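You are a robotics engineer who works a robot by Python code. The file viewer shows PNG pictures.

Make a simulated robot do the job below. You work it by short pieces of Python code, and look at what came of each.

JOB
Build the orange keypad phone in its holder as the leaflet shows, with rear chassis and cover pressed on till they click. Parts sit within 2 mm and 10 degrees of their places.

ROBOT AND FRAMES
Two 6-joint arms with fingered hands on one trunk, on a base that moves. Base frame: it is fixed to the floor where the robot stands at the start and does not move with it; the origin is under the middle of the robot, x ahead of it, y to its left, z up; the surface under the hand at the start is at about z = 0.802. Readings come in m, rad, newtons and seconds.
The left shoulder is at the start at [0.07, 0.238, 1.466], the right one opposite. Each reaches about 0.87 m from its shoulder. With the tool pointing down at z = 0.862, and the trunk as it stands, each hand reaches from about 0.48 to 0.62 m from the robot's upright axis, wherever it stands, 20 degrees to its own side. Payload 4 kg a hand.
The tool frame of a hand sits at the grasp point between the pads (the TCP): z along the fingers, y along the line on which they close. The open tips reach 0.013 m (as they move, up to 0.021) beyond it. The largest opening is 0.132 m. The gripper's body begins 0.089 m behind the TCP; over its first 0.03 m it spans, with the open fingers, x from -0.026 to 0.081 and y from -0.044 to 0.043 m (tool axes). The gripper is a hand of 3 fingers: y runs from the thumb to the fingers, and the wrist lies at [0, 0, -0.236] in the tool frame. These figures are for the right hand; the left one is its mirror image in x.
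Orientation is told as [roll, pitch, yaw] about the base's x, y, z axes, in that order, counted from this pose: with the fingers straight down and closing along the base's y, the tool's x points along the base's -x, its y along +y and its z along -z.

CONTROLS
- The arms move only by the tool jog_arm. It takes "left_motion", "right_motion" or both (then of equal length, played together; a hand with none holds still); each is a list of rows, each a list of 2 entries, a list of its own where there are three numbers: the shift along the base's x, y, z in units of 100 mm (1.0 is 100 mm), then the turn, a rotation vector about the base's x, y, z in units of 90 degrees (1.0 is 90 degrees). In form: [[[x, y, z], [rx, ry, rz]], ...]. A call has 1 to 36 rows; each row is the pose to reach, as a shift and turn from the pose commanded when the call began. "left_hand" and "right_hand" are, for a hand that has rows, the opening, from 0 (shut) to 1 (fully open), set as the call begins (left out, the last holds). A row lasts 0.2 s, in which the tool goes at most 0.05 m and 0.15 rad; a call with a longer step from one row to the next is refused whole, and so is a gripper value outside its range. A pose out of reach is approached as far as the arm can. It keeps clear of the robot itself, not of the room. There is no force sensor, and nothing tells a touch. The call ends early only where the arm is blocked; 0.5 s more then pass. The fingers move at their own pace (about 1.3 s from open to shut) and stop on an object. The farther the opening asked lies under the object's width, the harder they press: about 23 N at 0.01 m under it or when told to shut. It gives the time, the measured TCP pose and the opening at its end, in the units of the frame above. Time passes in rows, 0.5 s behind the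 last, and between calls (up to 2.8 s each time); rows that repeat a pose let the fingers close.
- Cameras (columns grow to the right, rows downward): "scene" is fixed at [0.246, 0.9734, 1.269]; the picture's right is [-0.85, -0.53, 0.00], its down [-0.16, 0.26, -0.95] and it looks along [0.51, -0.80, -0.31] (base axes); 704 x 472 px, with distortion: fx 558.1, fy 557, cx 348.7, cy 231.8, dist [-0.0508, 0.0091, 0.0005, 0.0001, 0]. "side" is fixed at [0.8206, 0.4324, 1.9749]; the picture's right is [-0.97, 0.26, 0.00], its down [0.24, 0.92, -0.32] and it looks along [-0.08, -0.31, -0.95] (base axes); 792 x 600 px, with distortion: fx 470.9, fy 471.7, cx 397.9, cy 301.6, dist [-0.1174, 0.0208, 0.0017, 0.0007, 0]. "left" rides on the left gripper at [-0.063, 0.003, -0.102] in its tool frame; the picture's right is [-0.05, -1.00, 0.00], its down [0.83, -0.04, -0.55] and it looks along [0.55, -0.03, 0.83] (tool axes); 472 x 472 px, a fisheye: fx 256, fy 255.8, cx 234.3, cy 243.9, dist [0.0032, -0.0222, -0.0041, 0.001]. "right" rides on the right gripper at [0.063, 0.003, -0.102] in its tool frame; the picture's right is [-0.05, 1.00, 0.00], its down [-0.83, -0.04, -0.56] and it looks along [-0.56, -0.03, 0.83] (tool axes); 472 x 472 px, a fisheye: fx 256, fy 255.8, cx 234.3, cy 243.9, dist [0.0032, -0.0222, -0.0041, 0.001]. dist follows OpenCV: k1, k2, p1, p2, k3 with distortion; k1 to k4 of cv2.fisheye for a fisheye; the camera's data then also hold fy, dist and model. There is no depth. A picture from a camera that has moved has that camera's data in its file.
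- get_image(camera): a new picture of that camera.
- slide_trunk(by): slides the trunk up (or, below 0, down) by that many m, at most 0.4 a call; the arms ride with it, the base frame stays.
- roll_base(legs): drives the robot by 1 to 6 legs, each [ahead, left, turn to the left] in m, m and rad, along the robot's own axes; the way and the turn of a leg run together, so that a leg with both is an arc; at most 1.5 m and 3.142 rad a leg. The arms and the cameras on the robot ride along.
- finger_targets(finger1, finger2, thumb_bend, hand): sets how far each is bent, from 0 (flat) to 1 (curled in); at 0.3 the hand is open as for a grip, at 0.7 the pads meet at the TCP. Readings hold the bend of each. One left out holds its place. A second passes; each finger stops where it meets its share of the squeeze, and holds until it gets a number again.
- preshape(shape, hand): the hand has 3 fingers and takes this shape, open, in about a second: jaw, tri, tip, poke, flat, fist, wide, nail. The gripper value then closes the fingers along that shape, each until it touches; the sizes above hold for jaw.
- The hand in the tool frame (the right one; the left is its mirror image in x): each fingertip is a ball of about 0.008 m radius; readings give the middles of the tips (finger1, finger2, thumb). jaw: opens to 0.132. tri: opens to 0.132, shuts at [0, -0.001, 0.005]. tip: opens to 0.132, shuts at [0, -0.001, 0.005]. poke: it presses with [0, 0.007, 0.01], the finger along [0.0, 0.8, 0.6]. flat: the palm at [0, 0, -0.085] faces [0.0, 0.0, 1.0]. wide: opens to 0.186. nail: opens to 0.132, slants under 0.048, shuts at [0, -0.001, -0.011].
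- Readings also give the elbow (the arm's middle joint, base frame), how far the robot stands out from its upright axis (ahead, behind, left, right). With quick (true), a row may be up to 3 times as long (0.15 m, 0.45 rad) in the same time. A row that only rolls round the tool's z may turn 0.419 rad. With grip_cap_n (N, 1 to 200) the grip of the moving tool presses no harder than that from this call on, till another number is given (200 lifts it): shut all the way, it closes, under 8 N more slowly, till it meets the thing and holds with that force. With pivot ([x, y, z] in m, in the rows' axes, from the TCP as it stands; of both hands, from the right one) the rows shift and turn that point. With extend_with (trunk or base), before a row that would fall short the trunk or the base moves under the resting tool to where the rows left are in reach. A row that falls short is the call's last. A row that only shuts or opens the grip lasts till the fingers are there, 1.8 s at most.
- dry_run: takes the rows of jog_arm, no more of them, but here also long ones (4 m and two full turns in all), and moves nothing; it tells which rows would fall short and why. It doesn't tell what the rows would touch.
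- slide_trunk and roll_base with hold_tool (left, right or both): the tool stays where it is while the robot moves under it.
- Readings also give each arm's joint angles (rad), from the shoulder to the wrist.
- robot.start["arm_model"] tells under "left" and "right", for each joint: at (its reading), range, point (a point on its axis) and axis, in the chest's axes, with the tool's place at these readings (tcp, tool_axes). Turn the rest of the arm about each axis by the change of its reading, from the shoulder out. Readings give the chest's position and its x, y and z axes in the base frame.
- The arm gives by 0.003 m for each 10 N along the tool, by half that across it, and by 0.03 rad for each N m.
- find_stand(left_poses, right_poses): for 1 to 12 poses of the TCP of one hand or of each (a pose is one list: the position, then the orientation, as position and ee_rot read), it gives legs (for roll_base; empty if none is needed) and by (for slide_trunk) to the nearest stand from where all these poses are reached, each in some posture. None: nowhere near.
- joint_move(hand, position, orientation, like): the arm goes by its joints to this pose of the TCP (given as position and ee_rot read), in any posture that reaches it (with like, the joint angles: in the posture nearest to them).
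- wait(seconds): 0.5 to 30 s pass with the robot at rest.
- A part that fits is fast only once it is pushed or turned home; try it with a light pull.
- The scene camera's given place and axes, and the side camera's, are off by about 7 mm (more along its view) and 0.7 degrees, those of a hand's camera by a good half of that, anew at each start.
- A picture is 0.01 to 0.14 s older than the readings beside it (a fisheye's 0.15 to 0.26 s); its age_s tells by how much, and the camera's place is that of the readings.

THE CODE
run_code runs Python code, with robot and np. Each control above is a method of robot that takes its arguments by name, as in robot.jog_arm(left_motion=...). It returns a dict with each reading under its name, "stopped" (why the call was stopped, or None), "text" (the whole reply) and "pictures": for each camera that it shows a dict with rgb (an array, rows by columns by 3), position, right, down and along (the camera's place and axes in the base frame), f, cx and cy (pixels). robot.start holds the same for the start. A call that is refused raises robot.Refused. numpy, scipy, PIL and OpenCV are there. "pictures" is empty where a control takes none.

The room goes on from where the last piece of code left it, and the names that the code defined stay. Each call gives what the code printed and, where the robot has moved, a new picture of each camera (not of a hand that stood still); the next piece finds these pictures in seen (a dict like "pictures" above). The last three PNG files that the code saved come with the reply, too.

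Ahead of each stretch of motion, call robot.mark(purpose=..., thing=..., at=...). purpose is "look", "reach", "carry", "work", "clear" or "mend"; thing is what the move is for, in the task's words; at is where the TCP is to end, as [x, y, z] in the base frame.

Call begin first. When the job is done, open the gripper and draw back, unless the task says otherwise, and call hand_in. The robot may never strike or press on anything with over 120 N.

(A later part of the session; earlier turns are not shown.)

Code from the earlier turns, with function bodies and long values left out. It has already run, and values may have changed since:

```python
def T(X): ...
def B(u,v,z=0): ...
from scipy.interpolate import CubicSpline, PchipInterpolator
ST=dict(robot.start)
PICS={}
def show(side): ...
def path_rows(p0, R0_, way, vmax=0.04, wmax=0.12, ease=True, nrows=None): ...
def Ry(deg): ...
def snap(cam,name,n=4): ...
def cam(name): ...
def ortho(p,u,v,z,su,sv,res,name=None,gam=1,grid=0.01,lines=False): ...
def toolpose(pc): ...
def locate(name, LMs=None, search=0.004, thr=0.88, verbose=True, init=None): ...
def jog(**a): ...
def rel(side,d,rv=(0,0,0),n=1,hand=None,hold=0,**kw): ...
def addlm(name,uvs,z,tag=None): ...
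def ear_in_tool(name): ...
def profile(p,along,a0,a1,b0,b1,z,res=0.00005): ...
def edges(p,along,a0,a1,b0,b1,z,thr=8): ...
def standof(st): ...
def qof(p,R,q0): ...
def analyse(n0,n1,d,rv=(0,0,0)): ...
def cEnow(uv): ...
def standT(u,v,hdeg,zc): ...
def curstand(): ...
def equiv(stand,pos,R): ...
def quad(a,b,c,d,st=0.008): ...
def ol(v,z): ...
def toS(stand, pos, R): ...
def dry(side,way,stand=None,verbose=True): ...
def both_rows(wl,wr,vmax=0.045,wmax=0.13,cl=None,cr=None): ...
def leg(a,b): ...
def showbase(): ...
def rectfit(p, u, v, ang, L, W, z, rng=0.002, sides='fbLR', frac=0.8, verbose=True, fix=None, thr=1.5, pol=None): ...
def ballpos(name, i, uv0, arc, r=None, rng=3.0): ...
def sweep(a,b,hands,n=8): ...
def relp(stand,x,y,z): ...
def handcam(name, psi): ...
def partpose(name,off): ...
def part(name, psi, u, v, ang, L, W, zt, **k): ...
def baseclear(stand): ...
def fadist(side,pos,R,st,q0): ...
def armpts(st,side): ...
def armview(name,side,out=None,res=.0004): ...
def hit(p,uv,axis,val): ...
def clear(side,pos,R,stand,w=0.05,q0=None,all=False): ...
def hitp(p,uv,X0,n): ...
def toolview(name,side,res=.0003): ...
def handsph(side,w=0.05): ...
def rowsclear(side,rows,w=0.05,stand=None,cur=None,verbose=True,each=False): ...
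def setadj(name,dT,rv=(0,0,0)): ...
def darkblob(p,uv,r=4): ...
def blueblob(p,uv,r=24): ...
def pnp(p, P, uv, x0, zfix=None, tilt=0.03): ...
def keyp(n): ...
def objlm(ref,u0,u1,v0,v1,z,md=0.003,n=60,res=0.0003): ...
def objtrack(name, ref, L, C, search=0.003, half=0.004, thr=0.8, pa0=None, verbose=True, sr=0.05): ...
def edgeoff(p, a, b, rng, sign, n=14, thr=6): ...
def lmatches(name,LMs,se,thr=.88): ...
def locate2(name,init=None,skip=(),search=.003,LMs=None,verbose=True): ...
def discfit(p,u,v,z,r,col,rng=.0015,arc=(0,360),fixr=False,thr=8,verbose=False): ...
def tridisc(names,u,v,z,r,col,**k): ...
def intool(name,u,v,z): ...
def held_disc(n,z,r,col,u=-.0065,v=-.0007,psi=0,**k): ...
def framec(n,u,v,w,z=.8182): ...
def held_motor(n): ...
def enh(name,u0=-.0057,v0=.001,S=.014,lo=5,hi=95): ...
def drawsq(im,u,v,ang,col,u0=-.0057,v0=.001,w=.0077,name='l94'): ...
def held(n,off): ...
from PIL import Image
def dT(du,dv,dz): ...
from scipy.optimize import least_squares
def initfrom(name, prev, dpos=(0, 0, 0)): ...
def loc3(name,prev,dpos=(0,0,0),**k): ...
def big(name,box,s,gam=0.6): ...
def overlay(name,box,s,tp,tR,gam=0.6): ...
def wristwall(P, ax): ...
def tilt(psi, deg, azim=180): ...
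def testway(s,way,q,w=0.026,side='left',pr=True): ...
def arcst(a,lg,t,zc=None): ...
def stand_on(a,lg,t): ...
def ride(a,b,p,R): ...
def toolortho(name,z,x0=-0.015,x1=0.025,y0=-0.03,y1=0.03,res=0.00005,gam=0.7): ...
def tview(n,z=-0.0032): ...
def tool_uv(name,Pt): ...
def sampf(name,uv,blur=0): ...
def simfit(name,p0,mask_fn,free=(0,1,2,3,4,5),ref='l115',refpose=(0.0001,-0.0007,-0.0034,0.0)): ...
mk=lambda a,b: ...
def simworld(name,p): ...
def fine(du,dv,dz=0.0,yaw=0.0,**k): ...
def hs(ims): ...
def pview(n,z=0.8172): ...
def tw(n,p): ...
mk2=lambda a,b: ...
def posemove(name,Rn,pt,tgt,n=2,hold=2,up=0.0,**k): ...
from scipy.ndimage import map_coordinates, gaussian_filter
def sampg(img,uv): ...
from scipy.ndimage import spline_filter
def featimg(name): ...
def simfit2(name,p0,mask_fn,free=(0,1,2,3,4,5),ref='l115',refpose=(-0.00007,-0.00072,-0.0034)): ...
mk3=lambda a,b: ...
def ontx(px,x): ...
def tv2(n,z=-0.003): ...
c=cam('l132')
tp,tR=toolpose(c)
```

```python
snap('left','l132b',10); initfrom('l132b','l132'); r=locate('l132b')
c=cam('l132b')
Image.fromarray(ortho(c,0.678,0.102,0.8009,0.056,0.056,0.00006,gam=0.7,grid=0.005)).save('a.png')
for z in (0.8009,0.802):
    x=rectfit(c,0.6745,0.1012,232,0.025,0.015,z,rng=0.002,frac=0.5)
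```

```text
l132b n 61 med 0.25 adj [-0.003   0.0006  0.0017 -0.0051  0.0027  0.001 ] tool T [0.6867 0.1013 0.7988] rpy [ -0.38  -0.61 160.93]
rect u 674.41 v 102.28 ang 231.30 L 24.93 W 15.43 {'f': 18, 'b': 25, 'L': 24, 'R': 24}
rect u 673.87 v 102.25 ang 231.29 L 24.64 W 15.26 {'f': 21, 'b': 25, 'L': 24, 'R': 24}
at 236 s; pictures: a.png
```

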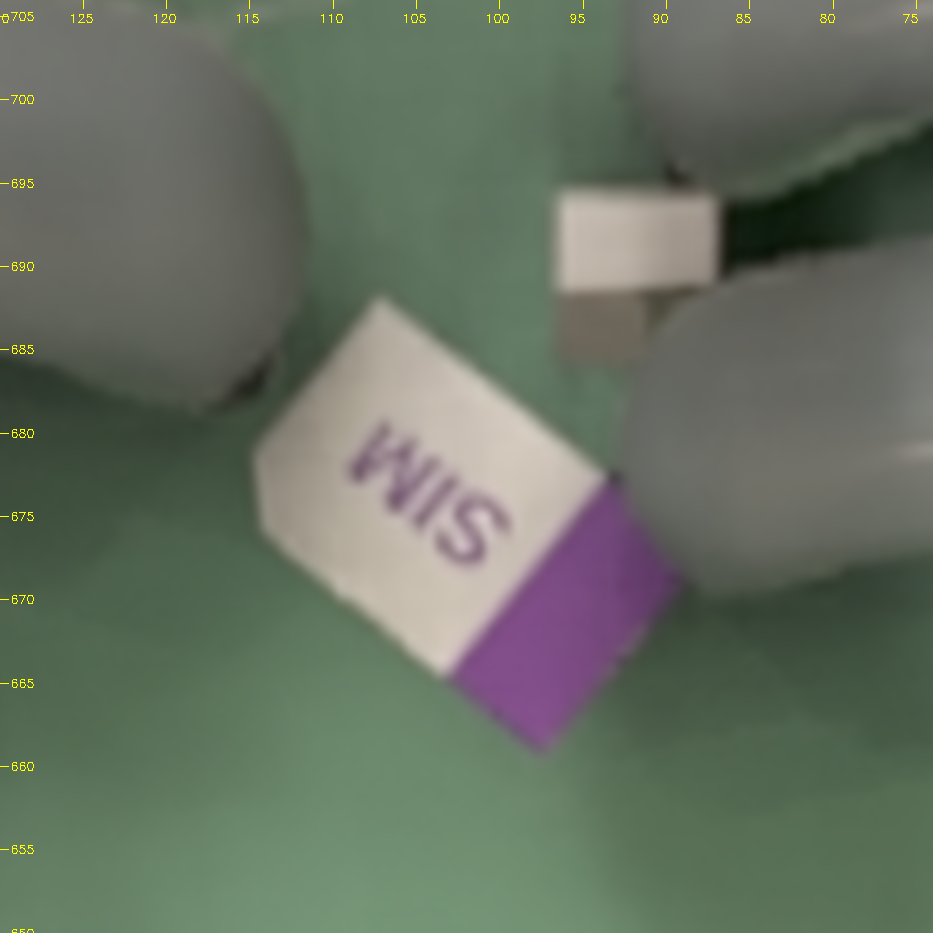

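```python
robot.mark(purpose='mend', thing='SIM card', at=[float(x) for x in B(0.6709,0.1051,0.7985)])
cur=toolpose(cam('l132b'))
way=[(cur[0]+[0,0,0.011],cur[1]),(B(0.679,0.103,0.813),Ry(163)),(B(0.6709,0.1051,0.811),Ry(141.3))]
rows=path_rows(cur[0],cur[1],way,vmax=0.008,wmax=0.14)
print(len(rows),np.round([r[0] for r in rows],3))
r=jog(left_motion=rows+[rows[-1]],left_hand=0.2); show('left')
print(ST['left_fingertips'])
snap('left','l133',8)
r=locate('l133',search=0.006); r=locate('l133')
c=cam('l133')
Image.fromarray(ortho(c,0.672,0.102,0.8009,0.07,0.07,0.00008,gam=0.7,grid=0.005)).save('a.png')
x=rectfit(c,0.6745,0.1022,231.3,0.025,0.015,0.8009,rng=0.002,frac=0.5)
```

```text
8 [[ 0.     0.     0.053]
 [-0.     0.     0.112]
 [-0.025  0.015  0.132]
 [-0.063  0.038  0.142]
 [-0.09   0.055  0.141]
 [-0.114  0.071  0.136]
 [-0.13   0.081  0.128]
 [-0.137  0.087  0.122]]
left pos [ 0.6695 -0.1159  0.8128] T [0.6711 0.106  0.8128] rpy [ -0.1   0.1 122.6] w 0.0256 q [-0.122, 0.534, 0.0, 1.318, 0.562, -1.227, -1.679] base [0.0959, -0.0485, -1.028] chest 1.4568 t 238.3
[[-0.0113, 0.0207, -0.0107], [0.0123, 0.0212, -0.011], [-0.0003, -0.0231, -0.0125]]
l133 n 60 med 0.27 adj [-0.0034  0.0014  0.0029 -0.0007  0.0011 -0.0009] tool T [0.6701 0.1047 0.812 ] rpy [ -0.16   0.15 122.61]
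l133 n 61 med 0.28 adj [-0.0033  0.0015  0.0029 -0.0015  0.0016 -0.0007] tool T [0.6701 0.1047 0.812 ] rpy [ -0.13   0.1  122.6 ]
rect u 674.16 v 102.71 ang 230.22 L 25.25 W 14.96 {'f': 13, 'b': 23, 'L': 21, 'R': 17}
at 238 s; pictures: scene, left, side, a.png
```

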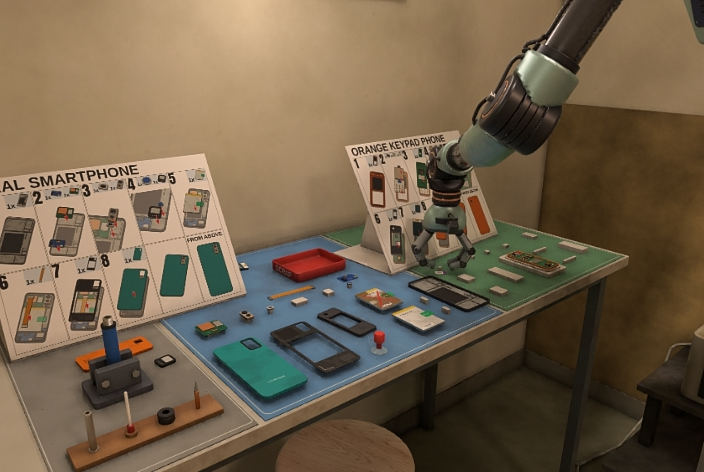

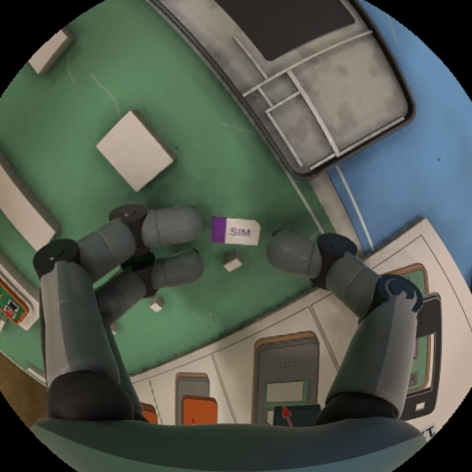

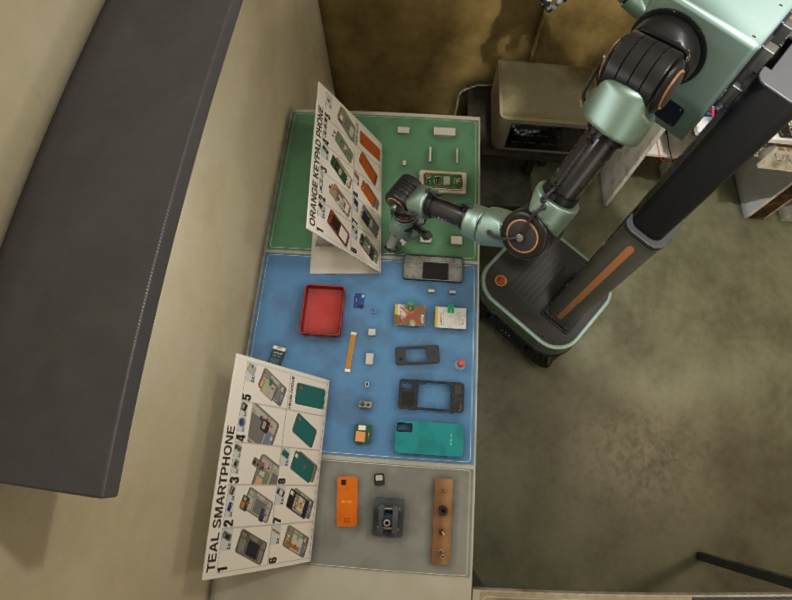

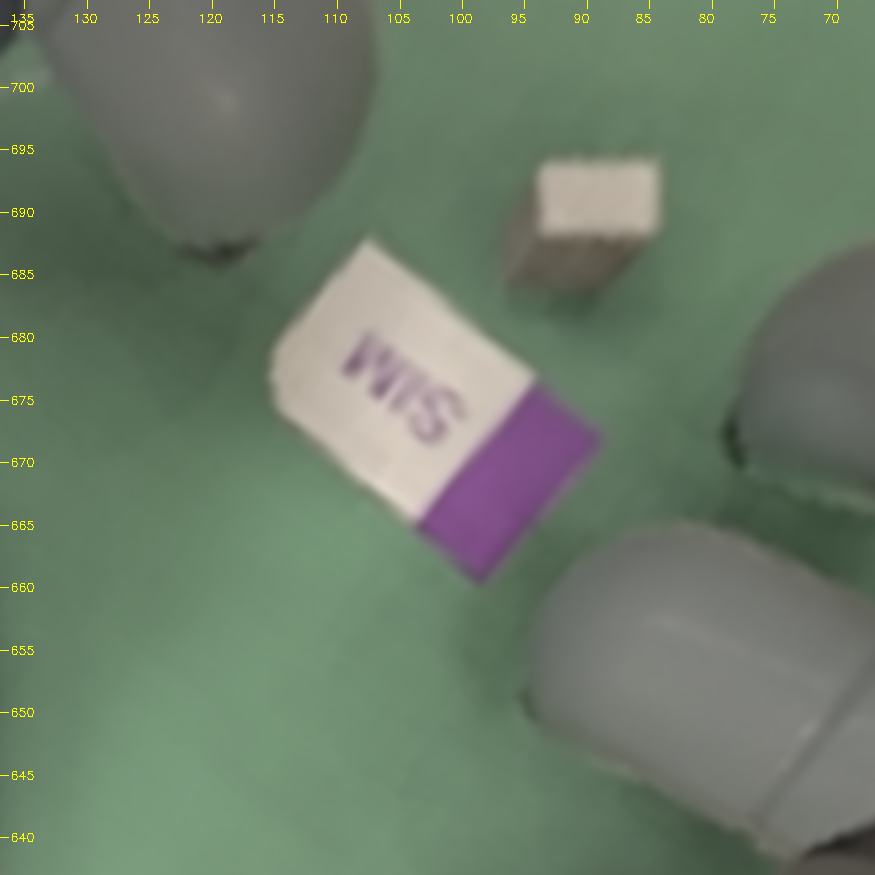

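```python
rel('left',dT(-0.0004,0.0011,-0.0142),rv=(0,0,np.radians(-1.0)),n=3,hold=2)
print(ST['left_fingertips'])
snap('left','l134',8)
initfrom('l134','l133',dT(-0.0004,0.0011,-0.0138)); r=locate('l134'); r=locate('l134')
def tv3(n,z=-0.003): return toolortho(n,z,x0=-0.022,x1=0.022,y0=-0.026,y1=0.026,res=0.00007)
Image.fromarray(hs([tv3('l133'),tv3('l134')])).save('b.png')
intool('l134',0.6741,0.103,0.8009)
```

```text
left pos [ 0.6695 -0.1148  0.7988] T [0.6708 0.1071 0.7988] rpy [ -0.1   0.6 121.8] w 0.0256 q [-0.105, 0.513, 0.0, 1.257, 0.553, -1.185, -1.724] base [0.0959, -0.0485, -1.028] chest 1.4569 t 239.4
[[-0.0113, 0.0207, -0.0107], [0.0123, 0.0212, -0.011], [-0.0003, -0.0231, -0.0125]]
l134 n 59 med 0.4 adj [-0.0002  0.0008  0.0042 -0.0027  0.0002  0.001 ] tool T [0.67   0.106  0.7979] rpy [ -0.04   0.47 121.71]
l134 n 59 med 0.39 adj [-0.0002  0.0008  0.0042 -0.0027  0.0001  0.001 ] tool T [0.67   0.106  0.7979] rpy [ -0.04   0.47 121.71]
in tool [ 5.09 -0.34 -2.95]
at 239 s; pictures: scene, left, side, b.png
```

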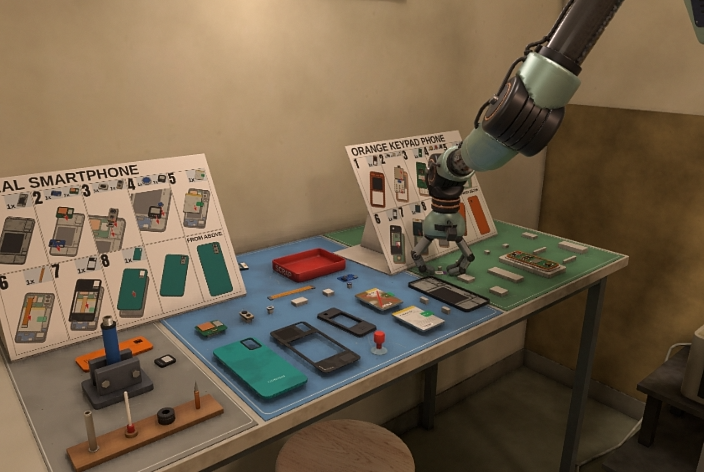

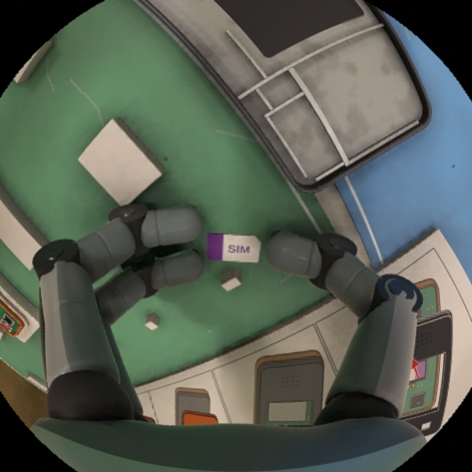

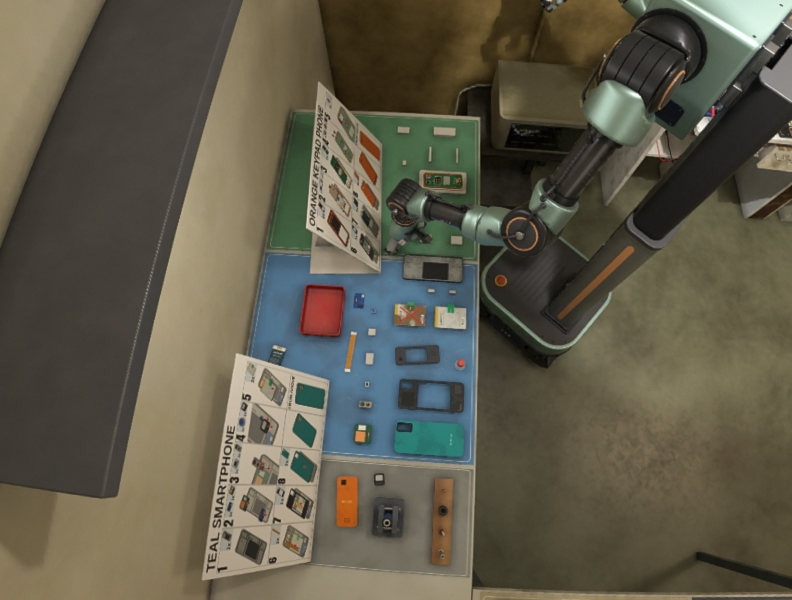

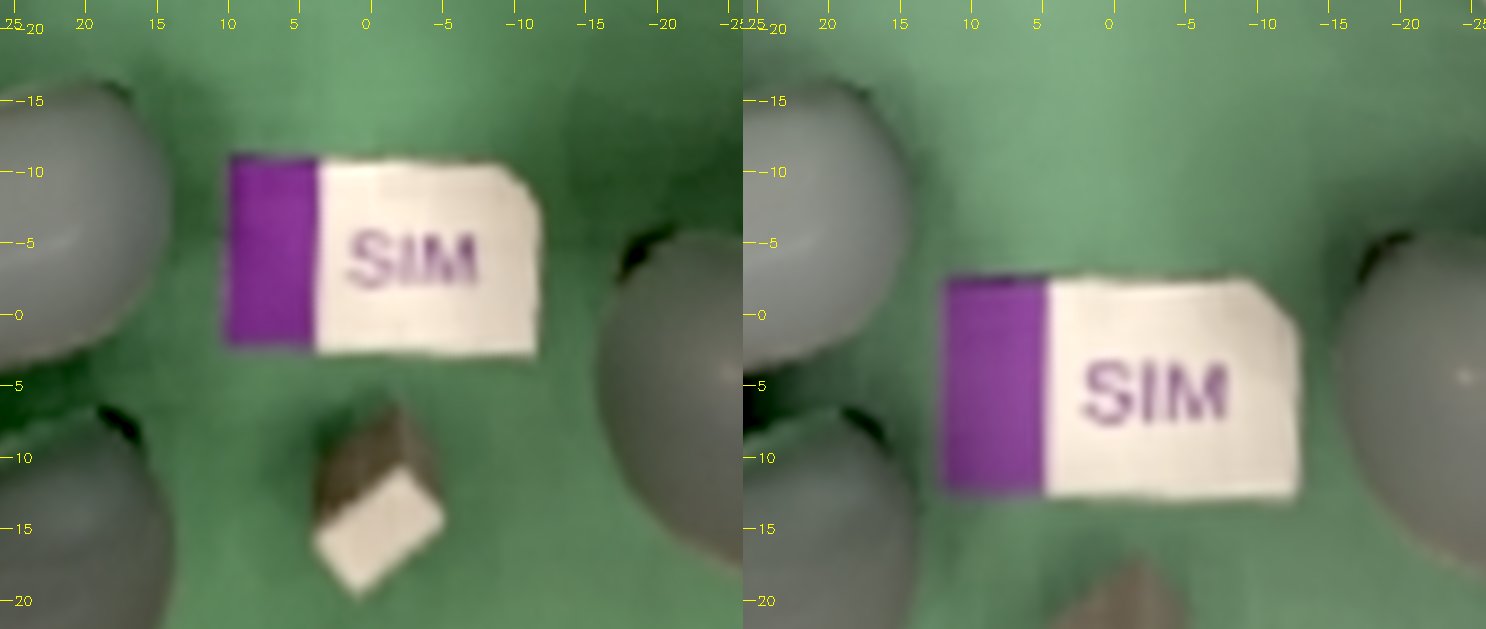

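```python
def greenness(name):
    I=np.array(PICS[name]['fl'],float); g=np.log(I[...,1]+5)-0.5*np.log(I[...,0]+5)-0.5*np.log(I[...,2]+5); return g
def lum(name): return np.log(np.array(PICS[name]['fl'],float).mean(2)+5)
def shift(a,b,box,fn=lum):
    A=gaussian_filter(fn(a),0.7); Bm=gaussian_filter(fn(b),0.7)
    A=A-gaussian_filter(A,3); Bm=spline_filter(Bm-gaussian_filter(Bm,3))
    yy,xx=np.mgrid[box[1]:box[3],box[0]:box[2]]; fa=A[yy,xx].ravel()
    def f(d):
        fb=map_coordinates(Bm,[yy.ravel()+d[1]-5,xx.ravel()+d[0]-5],order=3,prefilter=False); k=fb@fa/(fb@fb); return k*fb-fa
    return (least_squares(f,[5,5],diff_step=0.01).x-5).round(2)
def defl(a,b,dx=0):
    # dx: px shift of tips for other openings
    print('finger1',shift(a,b,(135+dx,203,200+dx,222)),'finger2',shift(a,b,(150+dx,247,203+dx,260)),'thumb',shift(a,b,(268-dx,227,315-dx,242)))
defl('l133','l134'); defl('l107','l108'); defl('l106','l107')
Image.fromarray(hs([big(n,(150,195,310,295),4,0.6) for n in ('l133','l134')])).save('a.png')
```

```text
finger1 [-0.67  0.64] finger2 [-0.27  1.11] thumb [-1.26  0.78]
finger1 [-0.02  0.33] finger2 [0.26 0.37] thumb [0.13 0.18]
finger1 [-0.12  0.22] finger2 [0.34 1.17] thumb [-0.09  0.02]
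at 239 s; pictures: a.png
```

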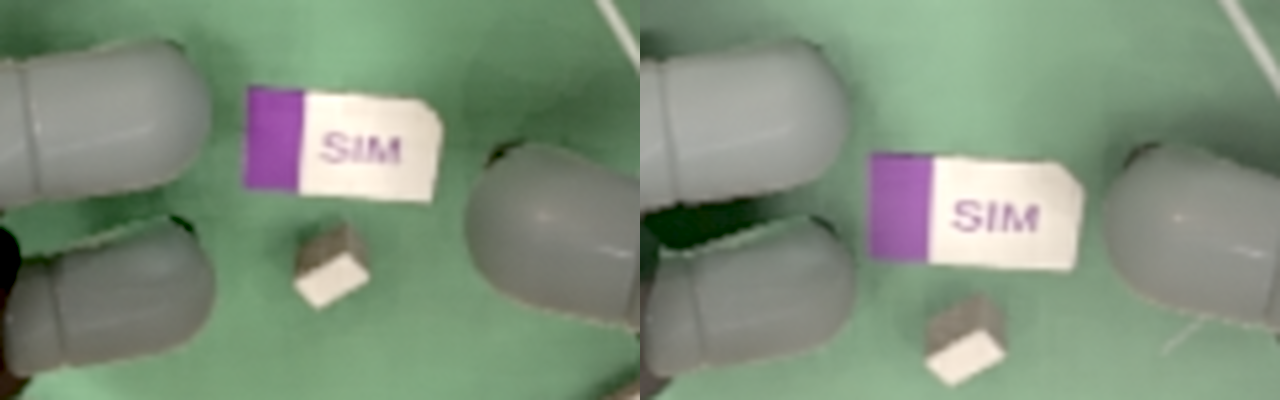

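```python
rel('left',dT(0,0,-0.001),n=1,hold=2)
print(ST['left_fingertips'])
snap('left','l135',8)
initfrom('l135','l134',dT(0,0,-0.0005)); r=locate('l135'); r=locate('l135')
defl('l134','l135')
intool('l135',0.6741,0.103,0.8009)
Image.fromarray(hs([tv3('l134'),tv3('l135')])).save('b.png')
```

```text
left pos [ 0.6699 -0.1153  0.7986] T [0.6713 0.1067 0.7986] rpy [ -0.1   0.6 121.8] w 0.0264 q [-0.101, 0.513, 0.0, 1.253, 0.552, -1.185, -1.728] base [0.0959, -0.0485, -1.028] chest 1.4564 t 240.3
[[-0.0113, 0.0207, -0.0107], [0.0123, 0.0212, -0.011], [0.0003, -0.0215, -0.012]]
l135 n 59 med 0.37 adj [-0.0005  0.0006  0.004  -0.002  -0.0006  0.0003] tool T [0.6702 0.1057 0.7977] rpy [ -0.08   0.45 121.71]
l135 n 59 med 0.36 adj [-0.0005  0.0006  0.004  -0.0021 -0.0006  0.0003] tool T [0.6702 0.1057 0.7977] rpy [ -0.08   0.45 121.71]
finger1 [0.84 0.07] finger2 [0.18 0.16] thumb [-0.21  0.09]
in tool [ 4.71 -0.39 -3.2 ]
at 240 s; pictures: scene, side, b.png
```

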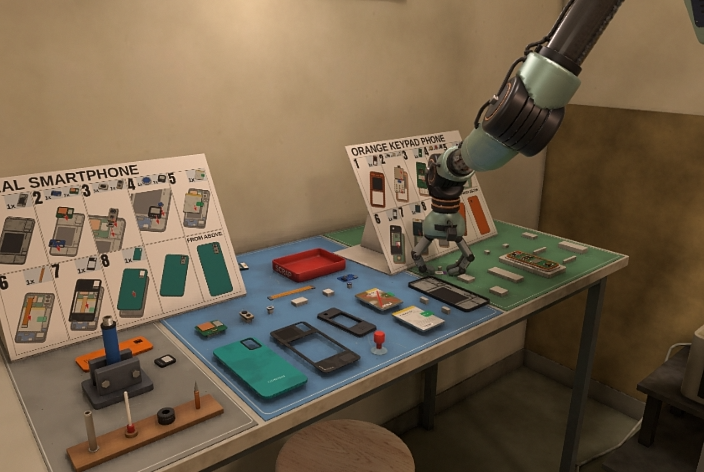

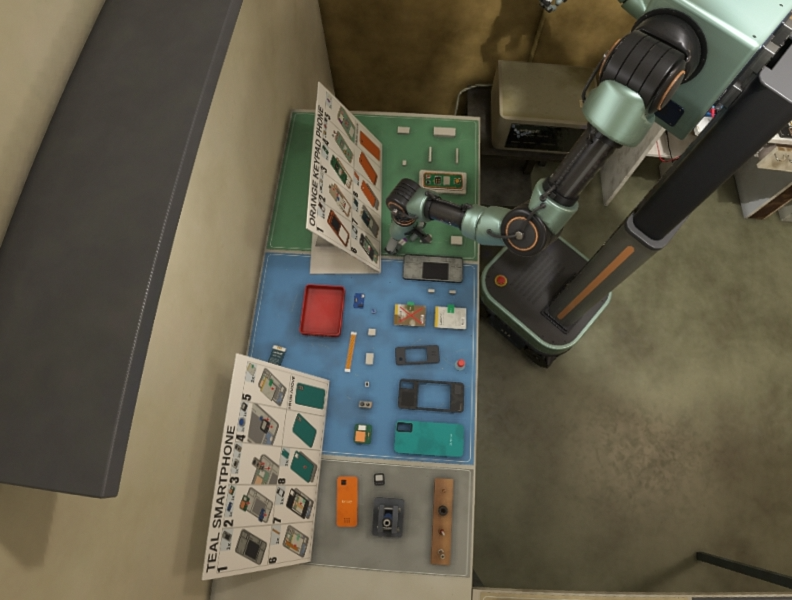

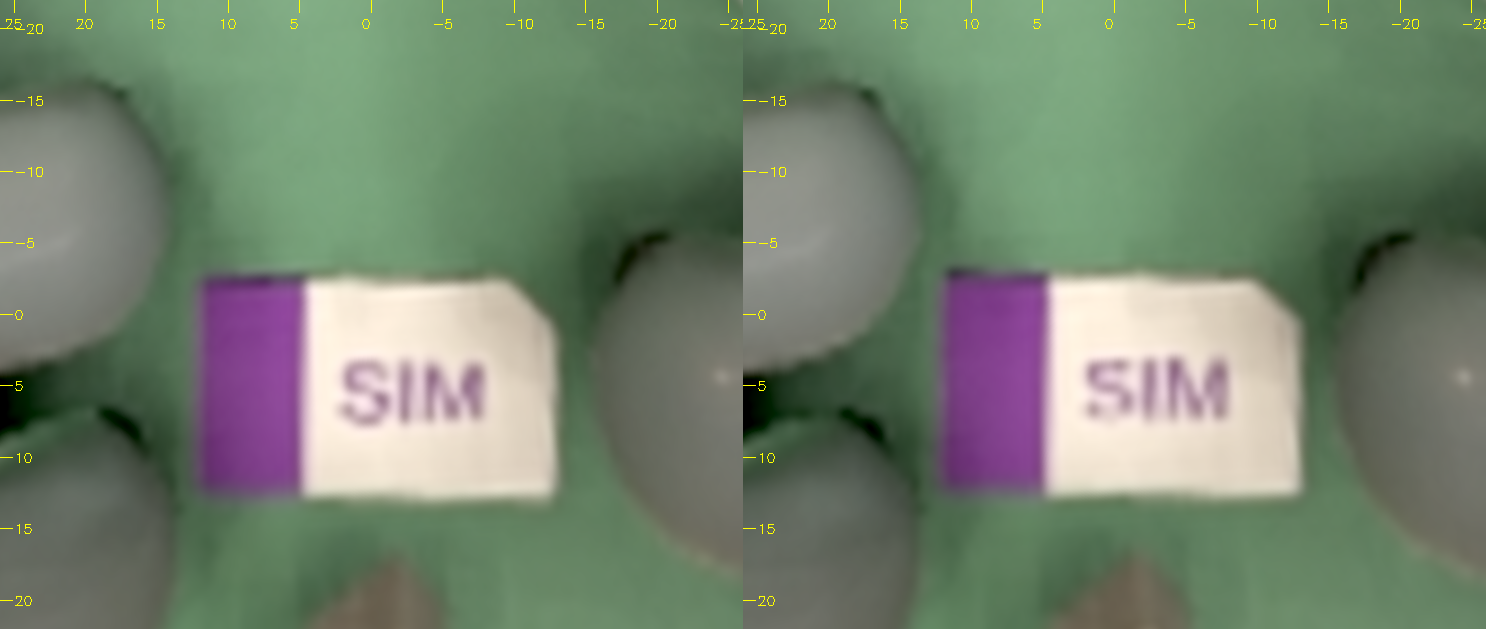

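```python
rel('left',(0,0,0),n=1,hand=0.0,hold=1,grip_cap_n=4)
print(ST['left_fingertips'])
snap('left','l136',8); initfrom('l136','l135')
Image.fromarray(hs([tv3('l135'),tv3('l136')])).save('b.png')
```

```text
left pos [ 0.6688 -0.1155  0.7993] T [0.6703 0.1062 0.7993] rpy [  0.    0.6 121.8] w 0.0164 q [-0.101, 0.511, 0.0, 1.251, 0.552, -1.183, -1.728] base [0.0959, -0.0485, -1.028] chest 1.456 t 241.2
[[-0.0109, 0.0111, -0.0112], [0.012, 0.0166, -0.0107], [0.0002, -0.0191, -0.0119]]
at 241 s; pictures: scene, left, side, b.png
```

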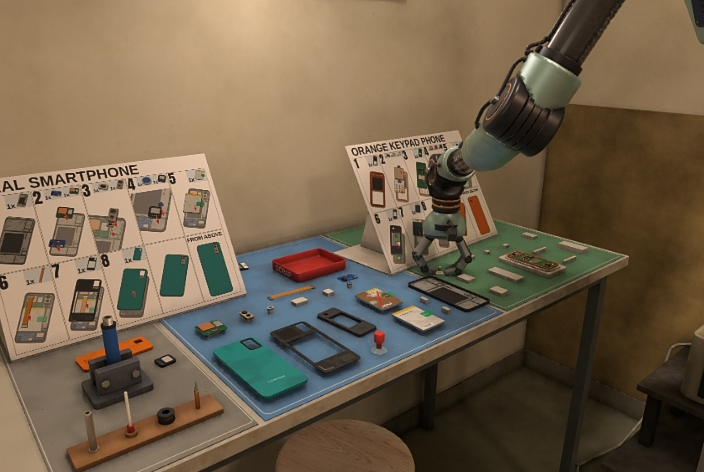

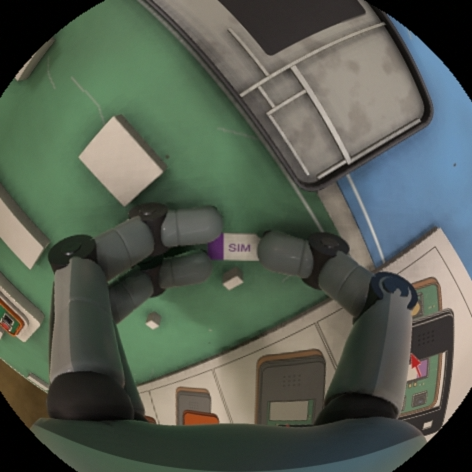

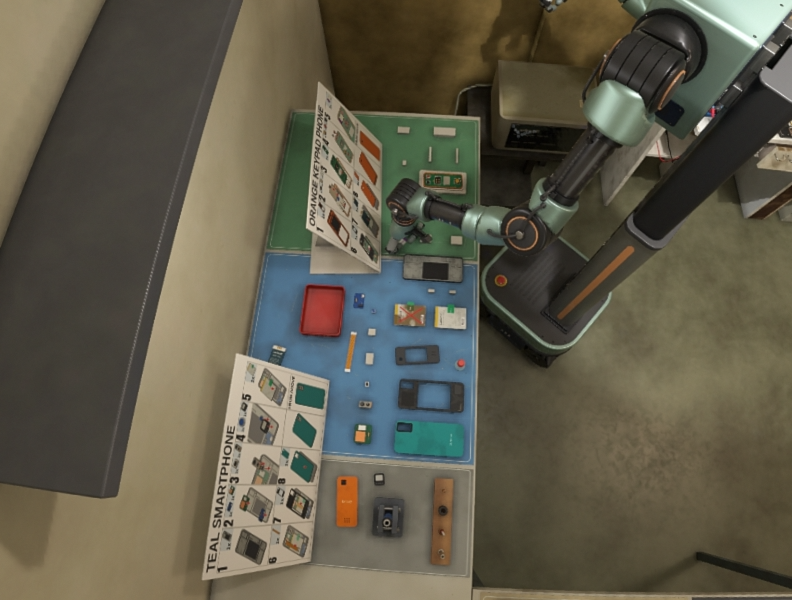

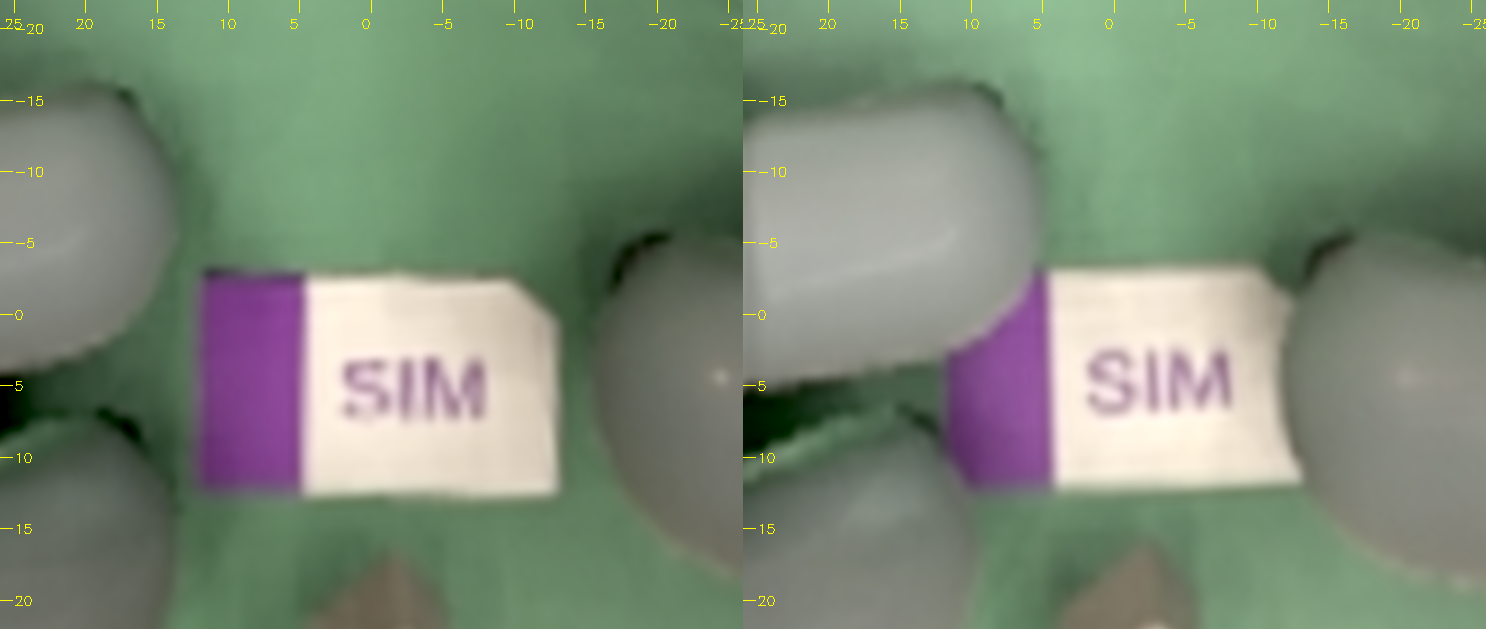

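```python
rel('left',(0,0,0.0135),n=3,hold=0,grip_cap_n=3)
print(ST['left_fingertips'])
snap('left','l137',8)
initfrom('l137','l135',(0,0,0.0125)); r=locate('l137'); r=locate('l137')
Image.fromarray(hs([tv3('l136'),tv3('l137')])).save('b.png')
```

```text
left pos [ 0.671  -0.1133  0.8101] T [0.6717 0.109  0.8101] rpy [ -0.1   0.6 121.8] w 0.0026 q [-0.126, 0.536, 0.0, 1.309, 0.569, -1.211, -1.703] base [0.0959, -0.0485, -1.028] chest 1.4559 t 242.3
[[-0.0118, 0.0042, -0.0117], [0.0121, 0.0111, -0.0105], [0.0001, -0.0108, -0.012]]
l137 n 62 med 0.29 adj [-0.0033  0.001   0.0039 -0.0008 -0.0001 -0.0002] tool T [0.6706 0.1071 0.8093] rpy [ -0.13   0.57 121.68]
l137 n 62 med 0.29 adj [-0.0033  0.001   0.0039 -0.0007 -0.0001 -0.0002] tool T [0.6706 0.1071 0.8093] rpy [ -0.13   0.57 121.68]
at 242 s; pictures: scene, left, side, b.png
```

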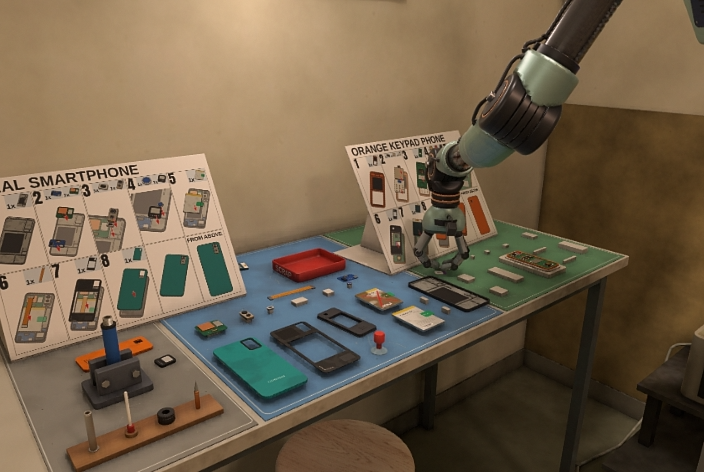

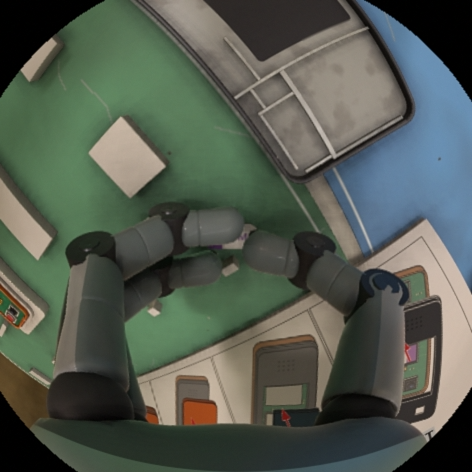

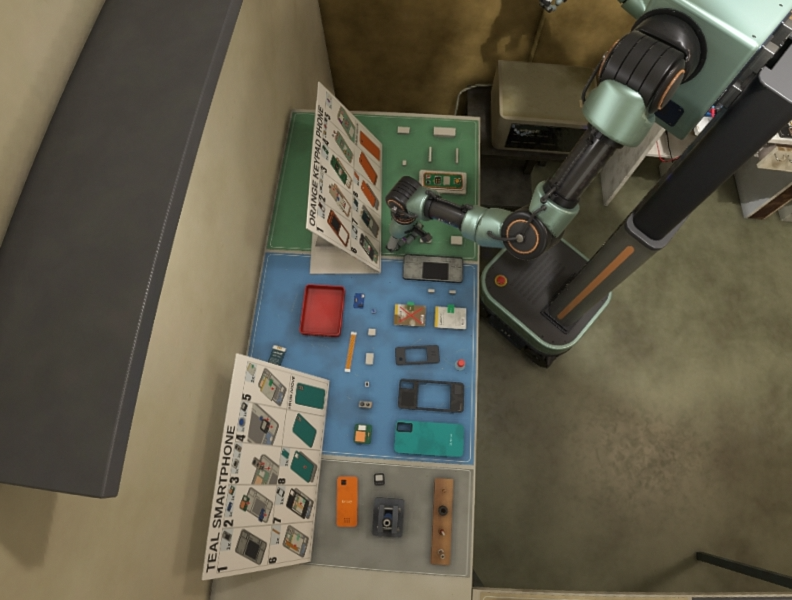

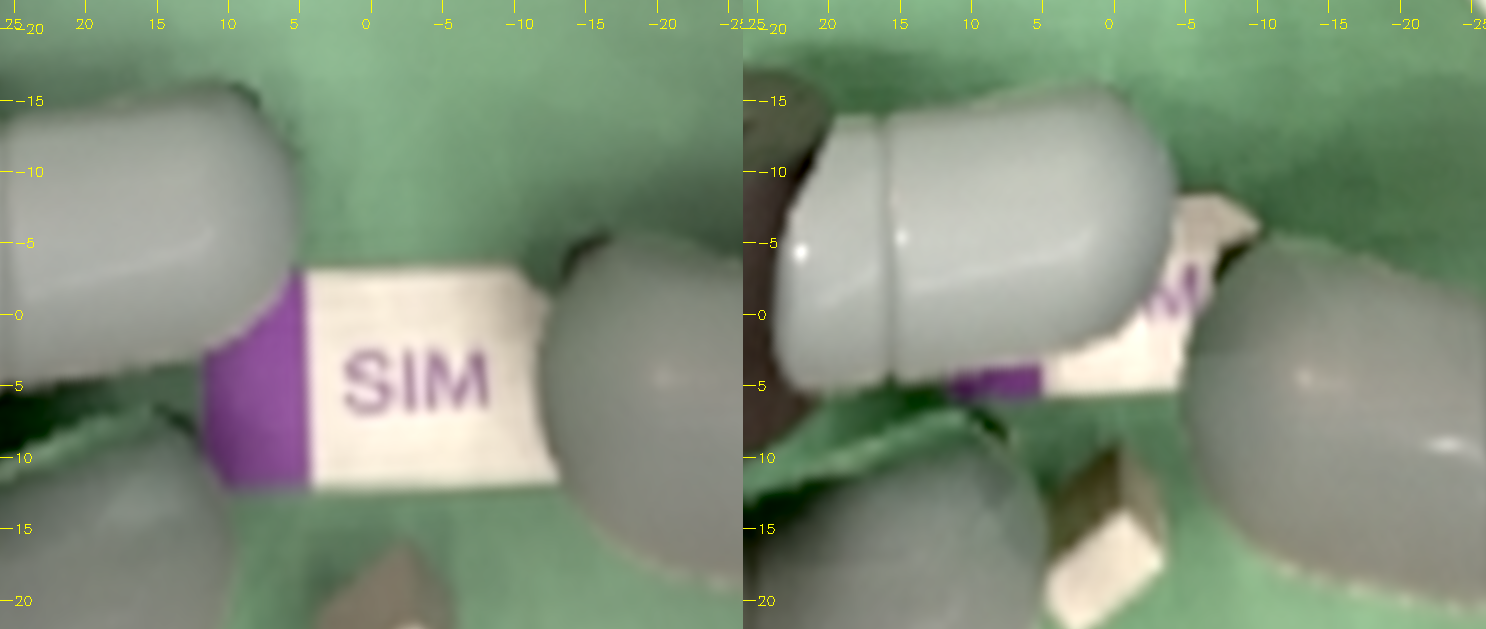

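```python
c=cam('l137')
Image.fromarray(ortho(c,0.672,0.102,0.8009,0.05,0.05,0.00008,gam=0.7,grid=0.005)).save('a.png')
BX=[(684.2,689.5,87.8,96.8,807.8),(683.3,689.7,29.4,35.8,807.8),(682.7,690.3,-26.8,-19.3,807.8),(596,626,80,104,808),(533,610,-8,23,808),(510,670,141,220,809.5)]
def hand_pts(y1,y2,yt):
    P=[]
    for x,y in ((-12,y1),(12,y2)):
        for t in np.linspace(0,1,5): P.append((x,y+19*t,-11-9.5*t,8.3))
        for dx in (-4,4): P.append((x+dx,y+19,-20.5,8.5))
    for t in np.linspace(0,1,5): P.append((0,yt-20*t,-12-6.7*t,8.8))
    for dx in (-4,4): P.append((dx,yt-20,-18.7,9))
    return np.array(P)
def hclear(u,v,psi,H,z=797.7):
    a=np.radians(psi); xh=-np.array([np.cos(a),np.sin(a)]); yh=np.array([-np.sin(a),np.cos(a)])
    W=np.array([u,v])+H[:,:1]*xh+H[:,1:2]*yh; Z=z-H[:,2]; m=99
    for b in BX:
        d=np.sqrt(np.maximum(0,np.maximum(b[0]-W[:,0],W[:,0]-b[1]))**2+np.maximum(0,np.maximum(b[2]-W[:,1],W[:,1]-b[3]))**2+np.maximum(0,Z-b[4])**2)-H[:,3]
        m=min(m,d.min())
    return m
HL2=hand_pts(10,17.5,-19); HL2o=hand_pts(21,21,-22); HW=hand_pts(16,16,-17); HW2=hand_pts(12.5,12.5,-13.5)
def lenpose(u,v,d,xo=5.5):
    psi=d-90; a=np.radians(psi); return u+xo*np.cos(a),v+xo*np.sin(a),psi
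res=[]
for u in np.arange(645,676,2.0):
  for v in np.arange(76,124,2.0):
    for d in range(175,250,5):
        c2=min(hclear(u,v,d,HW),hclear(u,v,d,HW2))
        if c2<2: continue
        c1=min(hclear(*lenpose(674.1+(u-674.1)*t,103+(v-103)*t,230+(d-230)*t),HL2) for t in np.linspace(0,1,6))
        c1=min(c1,hclear(*lenpose(u,v,d),HL2o))
        res.append((round(min(c1,c2),1),round(c1,1),round(c2,1),u,v,d))
res.sort(reverse=True)
for r in res[:15]: print([float(x) for x in r])
```

```text
[-0.7, -0.7, 2.6, 663.0, 78.0, 225.0]
[-1.0, -1.0, 2.5, 665.0, 76.0, 230.0]
[-1.2, -1.2, 2.7, 661.0, 78.0, 220.0]
[-1.5, -1.5, 2.6, 663.0, 76.0, 225.0]
[-1.6, -1.6, 2.2, 663.0, 80.0, 220.0]
[-1.8, -1.8, 2.7, 661.0, 76.0, 220.0]
[-2.0, -2.0, 2.1, 665.0, 78.0, 225.0]
[-2.3, -2.3, 2.8, 661.0, 80.0, 220.0]
[-2.4, -2.4, 2.4, 667.0, 76.0, 230.0]
[-2.5, -2.5, 3.0, 659.0, 94.0, 190.0]
[-2.6, -2.6, 3.0, 659.0, 94.0, 185.0]
[-2.7, -2.7, 4.1, 663.0, 78.0, 220.0]
[-2.7, -2.7, 3.0, 657.0, 94.0, 185.0]
[-2.8, -2.8, 4.5, 659.0, 92.0, 190.0]
[-2.8, -2.8, 3.0, 659.0, 76.0, 215.0]
at 242 s; pictures: a.png
```

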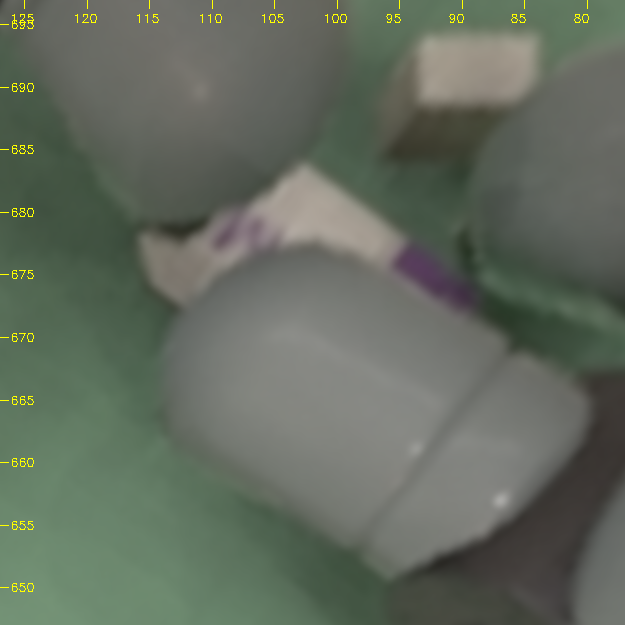

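```python
import time
show('left')
p=cam('l137')
o=ortho(p,0.672,0.100,0.8009,0.08,0.09,0.0001,gam=0.8,name='a.png')
Image.fromarray(PICS['l137']['rgb']).resize((944,944)).save('b.png')
print([k for k in PICS][-30:])
```

```text
left pos [ 0.671  -0.1133  0.8101] T [0.6717 0.109  0.8101] rpy [ -0.1   0.6 121.8] w 0.0026 q [-0.126, 0.536, 0.0, 1.309, 0.569, -1.211, -1.703] base [0.0959, -0.0485, -1.028] chest 1.4559 t 242.3
['c113', 'l113b', 'l114', 'l115', 'l116', 'l117', 'l118', 'l119', 'l120', 'l121', 'l122', 'l123', 'c123', 'l124', 'l125', 'l126', 'c126', 'l127', 'l128', 'l129', 'l130', 'l131', 'l131b', 'l132', 'l132b', 'l133', 'l134', 'l135', 'l136', 'l137']
at 242 s; pictures: a.png, b.png
```

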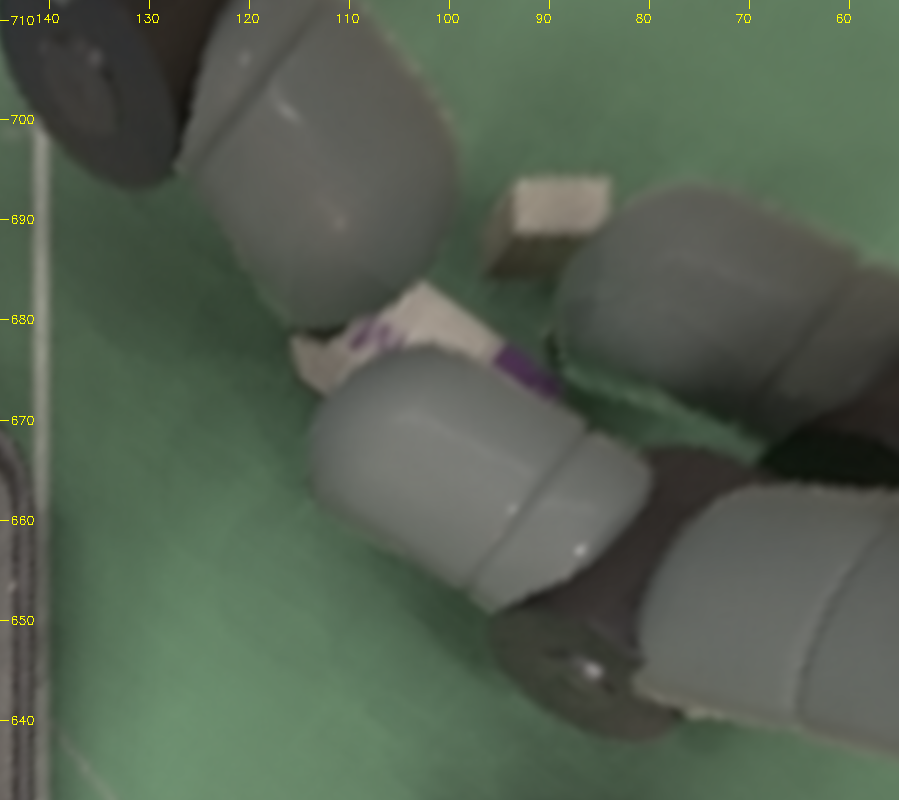

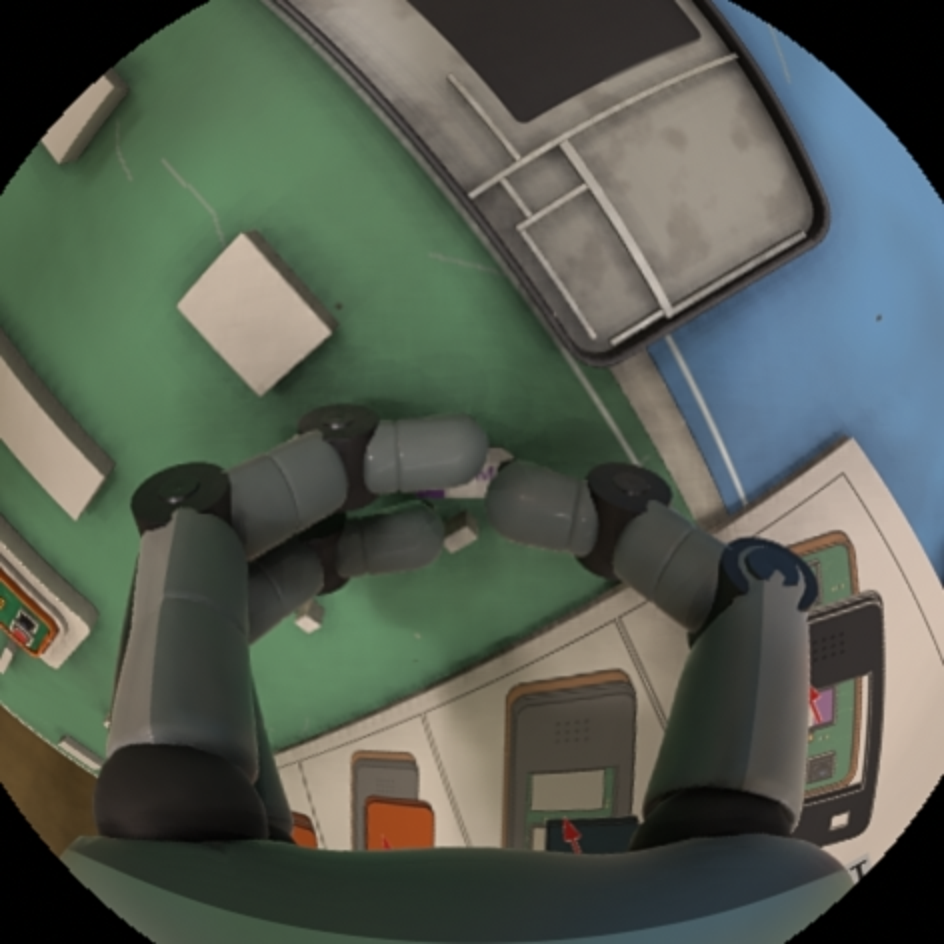

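```python
from scipy.optimize import differential_evolution
print(locate('l137'))
Hl=hand_pts(17.0,17.9,-17.9); Hlo=hand_pts(21,21,-21); Hw=hand_pts(16.5,16.5,-16.5)
BX0=list(BX)
S0=np.array([674.1,103.0,230.5])
def simclear(u,v,d):
    a=np.radians(d); A=np.array([np.cos(a),np.sin(a)]); Bv=np.array([-A[1],A[0]])
    P=np.array([[u,v]+A*i+Bv*j for i in np.linspace(-12.5,12.5,7) for j in(-7.5,7.5)]); m=99
    for b in BX:
        m=min(m,np.hypot(np.maximum(0,np.maximum(b[0]-P[:,0],P[:,0]-b[1])),np.maximum(0,np.maximum(b[2]-P[:,1],P[:,1]-b[3]))).min())
    return m
def pathc(ways,n=8):
    P=np.vstack([S0]+list(ways)); s=np.arange(len(P)); f=PchipInterpolator(s,P)
    out=[]
    for t in np.linspace(0,s[-1],n*len(ways)+1):
        u,v,d=f(t); out.append(min(hclear(*lenpose(u,v,d),Hl),simclear(u,v,d)))
    return np.array(out)
print('start open',hclear(*lenpose(*S0),Hlo))
for dfin in (160,180,200,230,250):
    def cost(x):
        w=[x[:3],np.r_[x[3:5],dfin]]
        c=min(pathc(w,5).min(),hclear(*lenpose(*w[1]),Hlo),hclear(x[3],x[4],dfin,Hw))
        return -min(c,3.5)+0.004*(np.hypot(*(x[:2]-S0[:2]))+np.hypot(*(x[3:5]-x[:2])))
    r=differential_evolution(cost,[(640,675),(60,115),(170,260),(630,675),(35,115)],maxiter=25,popsize=10,seed=1,tol=1e-3,polish=False)
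    x=r.x; w=[x[:3],np.r_[x[3:5],dfin]]
    print(dfin,x.round(1),'path',pathc(w).min().round(1),'open',round(hclear(*lenpose(*w[1]),Hlo),1),'pinch',round(hclear(x[3],x[4],dfin,Hw),1))
```

```text
l137 n 62 med 0.29 adj [-0.0033  0.001   0.0039 -0.0007 -0.0001 -0.0002] tool T [0.6706 0.1071 0.8093] rpy [ -0.13   0.57 121.68]
(array([ 0.6693, -0.1147,  0.8093]), array([[ 0.5251, -0.851 ,  0.0072],
       [-0.851 , -0.5251, -0.0073],
       [ 0.0099, -0.0023, -0.9999]]))
start open 3.3679312885819783
160 [642.4  60.1 255.  661.6  50.9] path 2.2 open 2.4 pinch 2.4
180 [654.9  60.3 254.9 652.2  51.1] path 3.5 open 3.5 pinch 10.8
200 [654.5  61.6 257.2 651.5  53.3] path 2.9 open 5.4 pinch 3.5
230 [651.9  63.1 240.9 645.7  46.6] path 3.0 open 1.8 pinch 1.8
250 [660.1  75.6 249.  649.2  45.5] path 3.7 open 3.0 pinch 3.0
at 242 s; pictures: none, as the robot has not moved
```

```python
robot.mark(purpose='mend',thing='SIM card',at=B(0.6699,0.1065,0.798).tolist())
r=rel('left',dT(-0.0007,-0.0006,-0.004),n=2,hand=0.2,hold=2,grip_cap_n=5)
snap('left','l138'); initfrom('l138','l137',dT(-0.0007,-0.0006,-0.004)); print(locate('l138'))
p=cam('l138')
o=ortho(p,0.674,0.103,0.8009,0.06,0.06,0.00007,gam=0.8,name='a.png')
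print(rectfit(p,0.6741,0.103,230.5,0.025,0.015,0.8009,rng=0.0015))
print({k:ST[k] for k in ST if 'left' in k and ('tip' in k or 'bend' in k)})
```

```text
left pos [ 0.6689 -0.116   0.8062] T [0.6706 0.1058 0.8062] rpy [  0.    0.6 121.8] w 0.0255 q [-0.119, 0.525, 0.0, 1.295, 0.56, -1.206, -1.707] base [0.0959, -0.0485, -1.028] chest 1.4559 t 243.3
l138 n 61 med 0.29 adj [-0.0027  0.0007  0.0031 -0.0021  0.0005  0.0002] tool T [0.6693 0.1045 0.8054] rpy [  0.02   0.51 121.69]
(array([ 0.6673, -0.1168,  0.8054]), array([[ 0.5253, -0.8509,  0.0044],
       [-0.8509, -0.5253, -0.0077],
       [ 0.0088,  0.0003, -1.    ]]))
rect u 674.68 v 102.95 ang 232.79 L 25.00 W 15.30 {'f': 15, 'b': 21, 'L': 16, 'R': 18}
(np.float64(0.674682231163269), np.float64(0.10295222313104418), np.float64(232.7943267913145), np.float64(0.024996931373943303), np.float64(0.015303664096125387))
{'left_bend': [0.68, 0.67, 0.5], 'left_fingertips': [[-0.0113, 0.0214, -0.0099], [0.0125, 0.0212, -0.0107], [-0.0001, -0.0233, -0.0118]]}
at 243 s; pictures: scene, left, side, a.png
```

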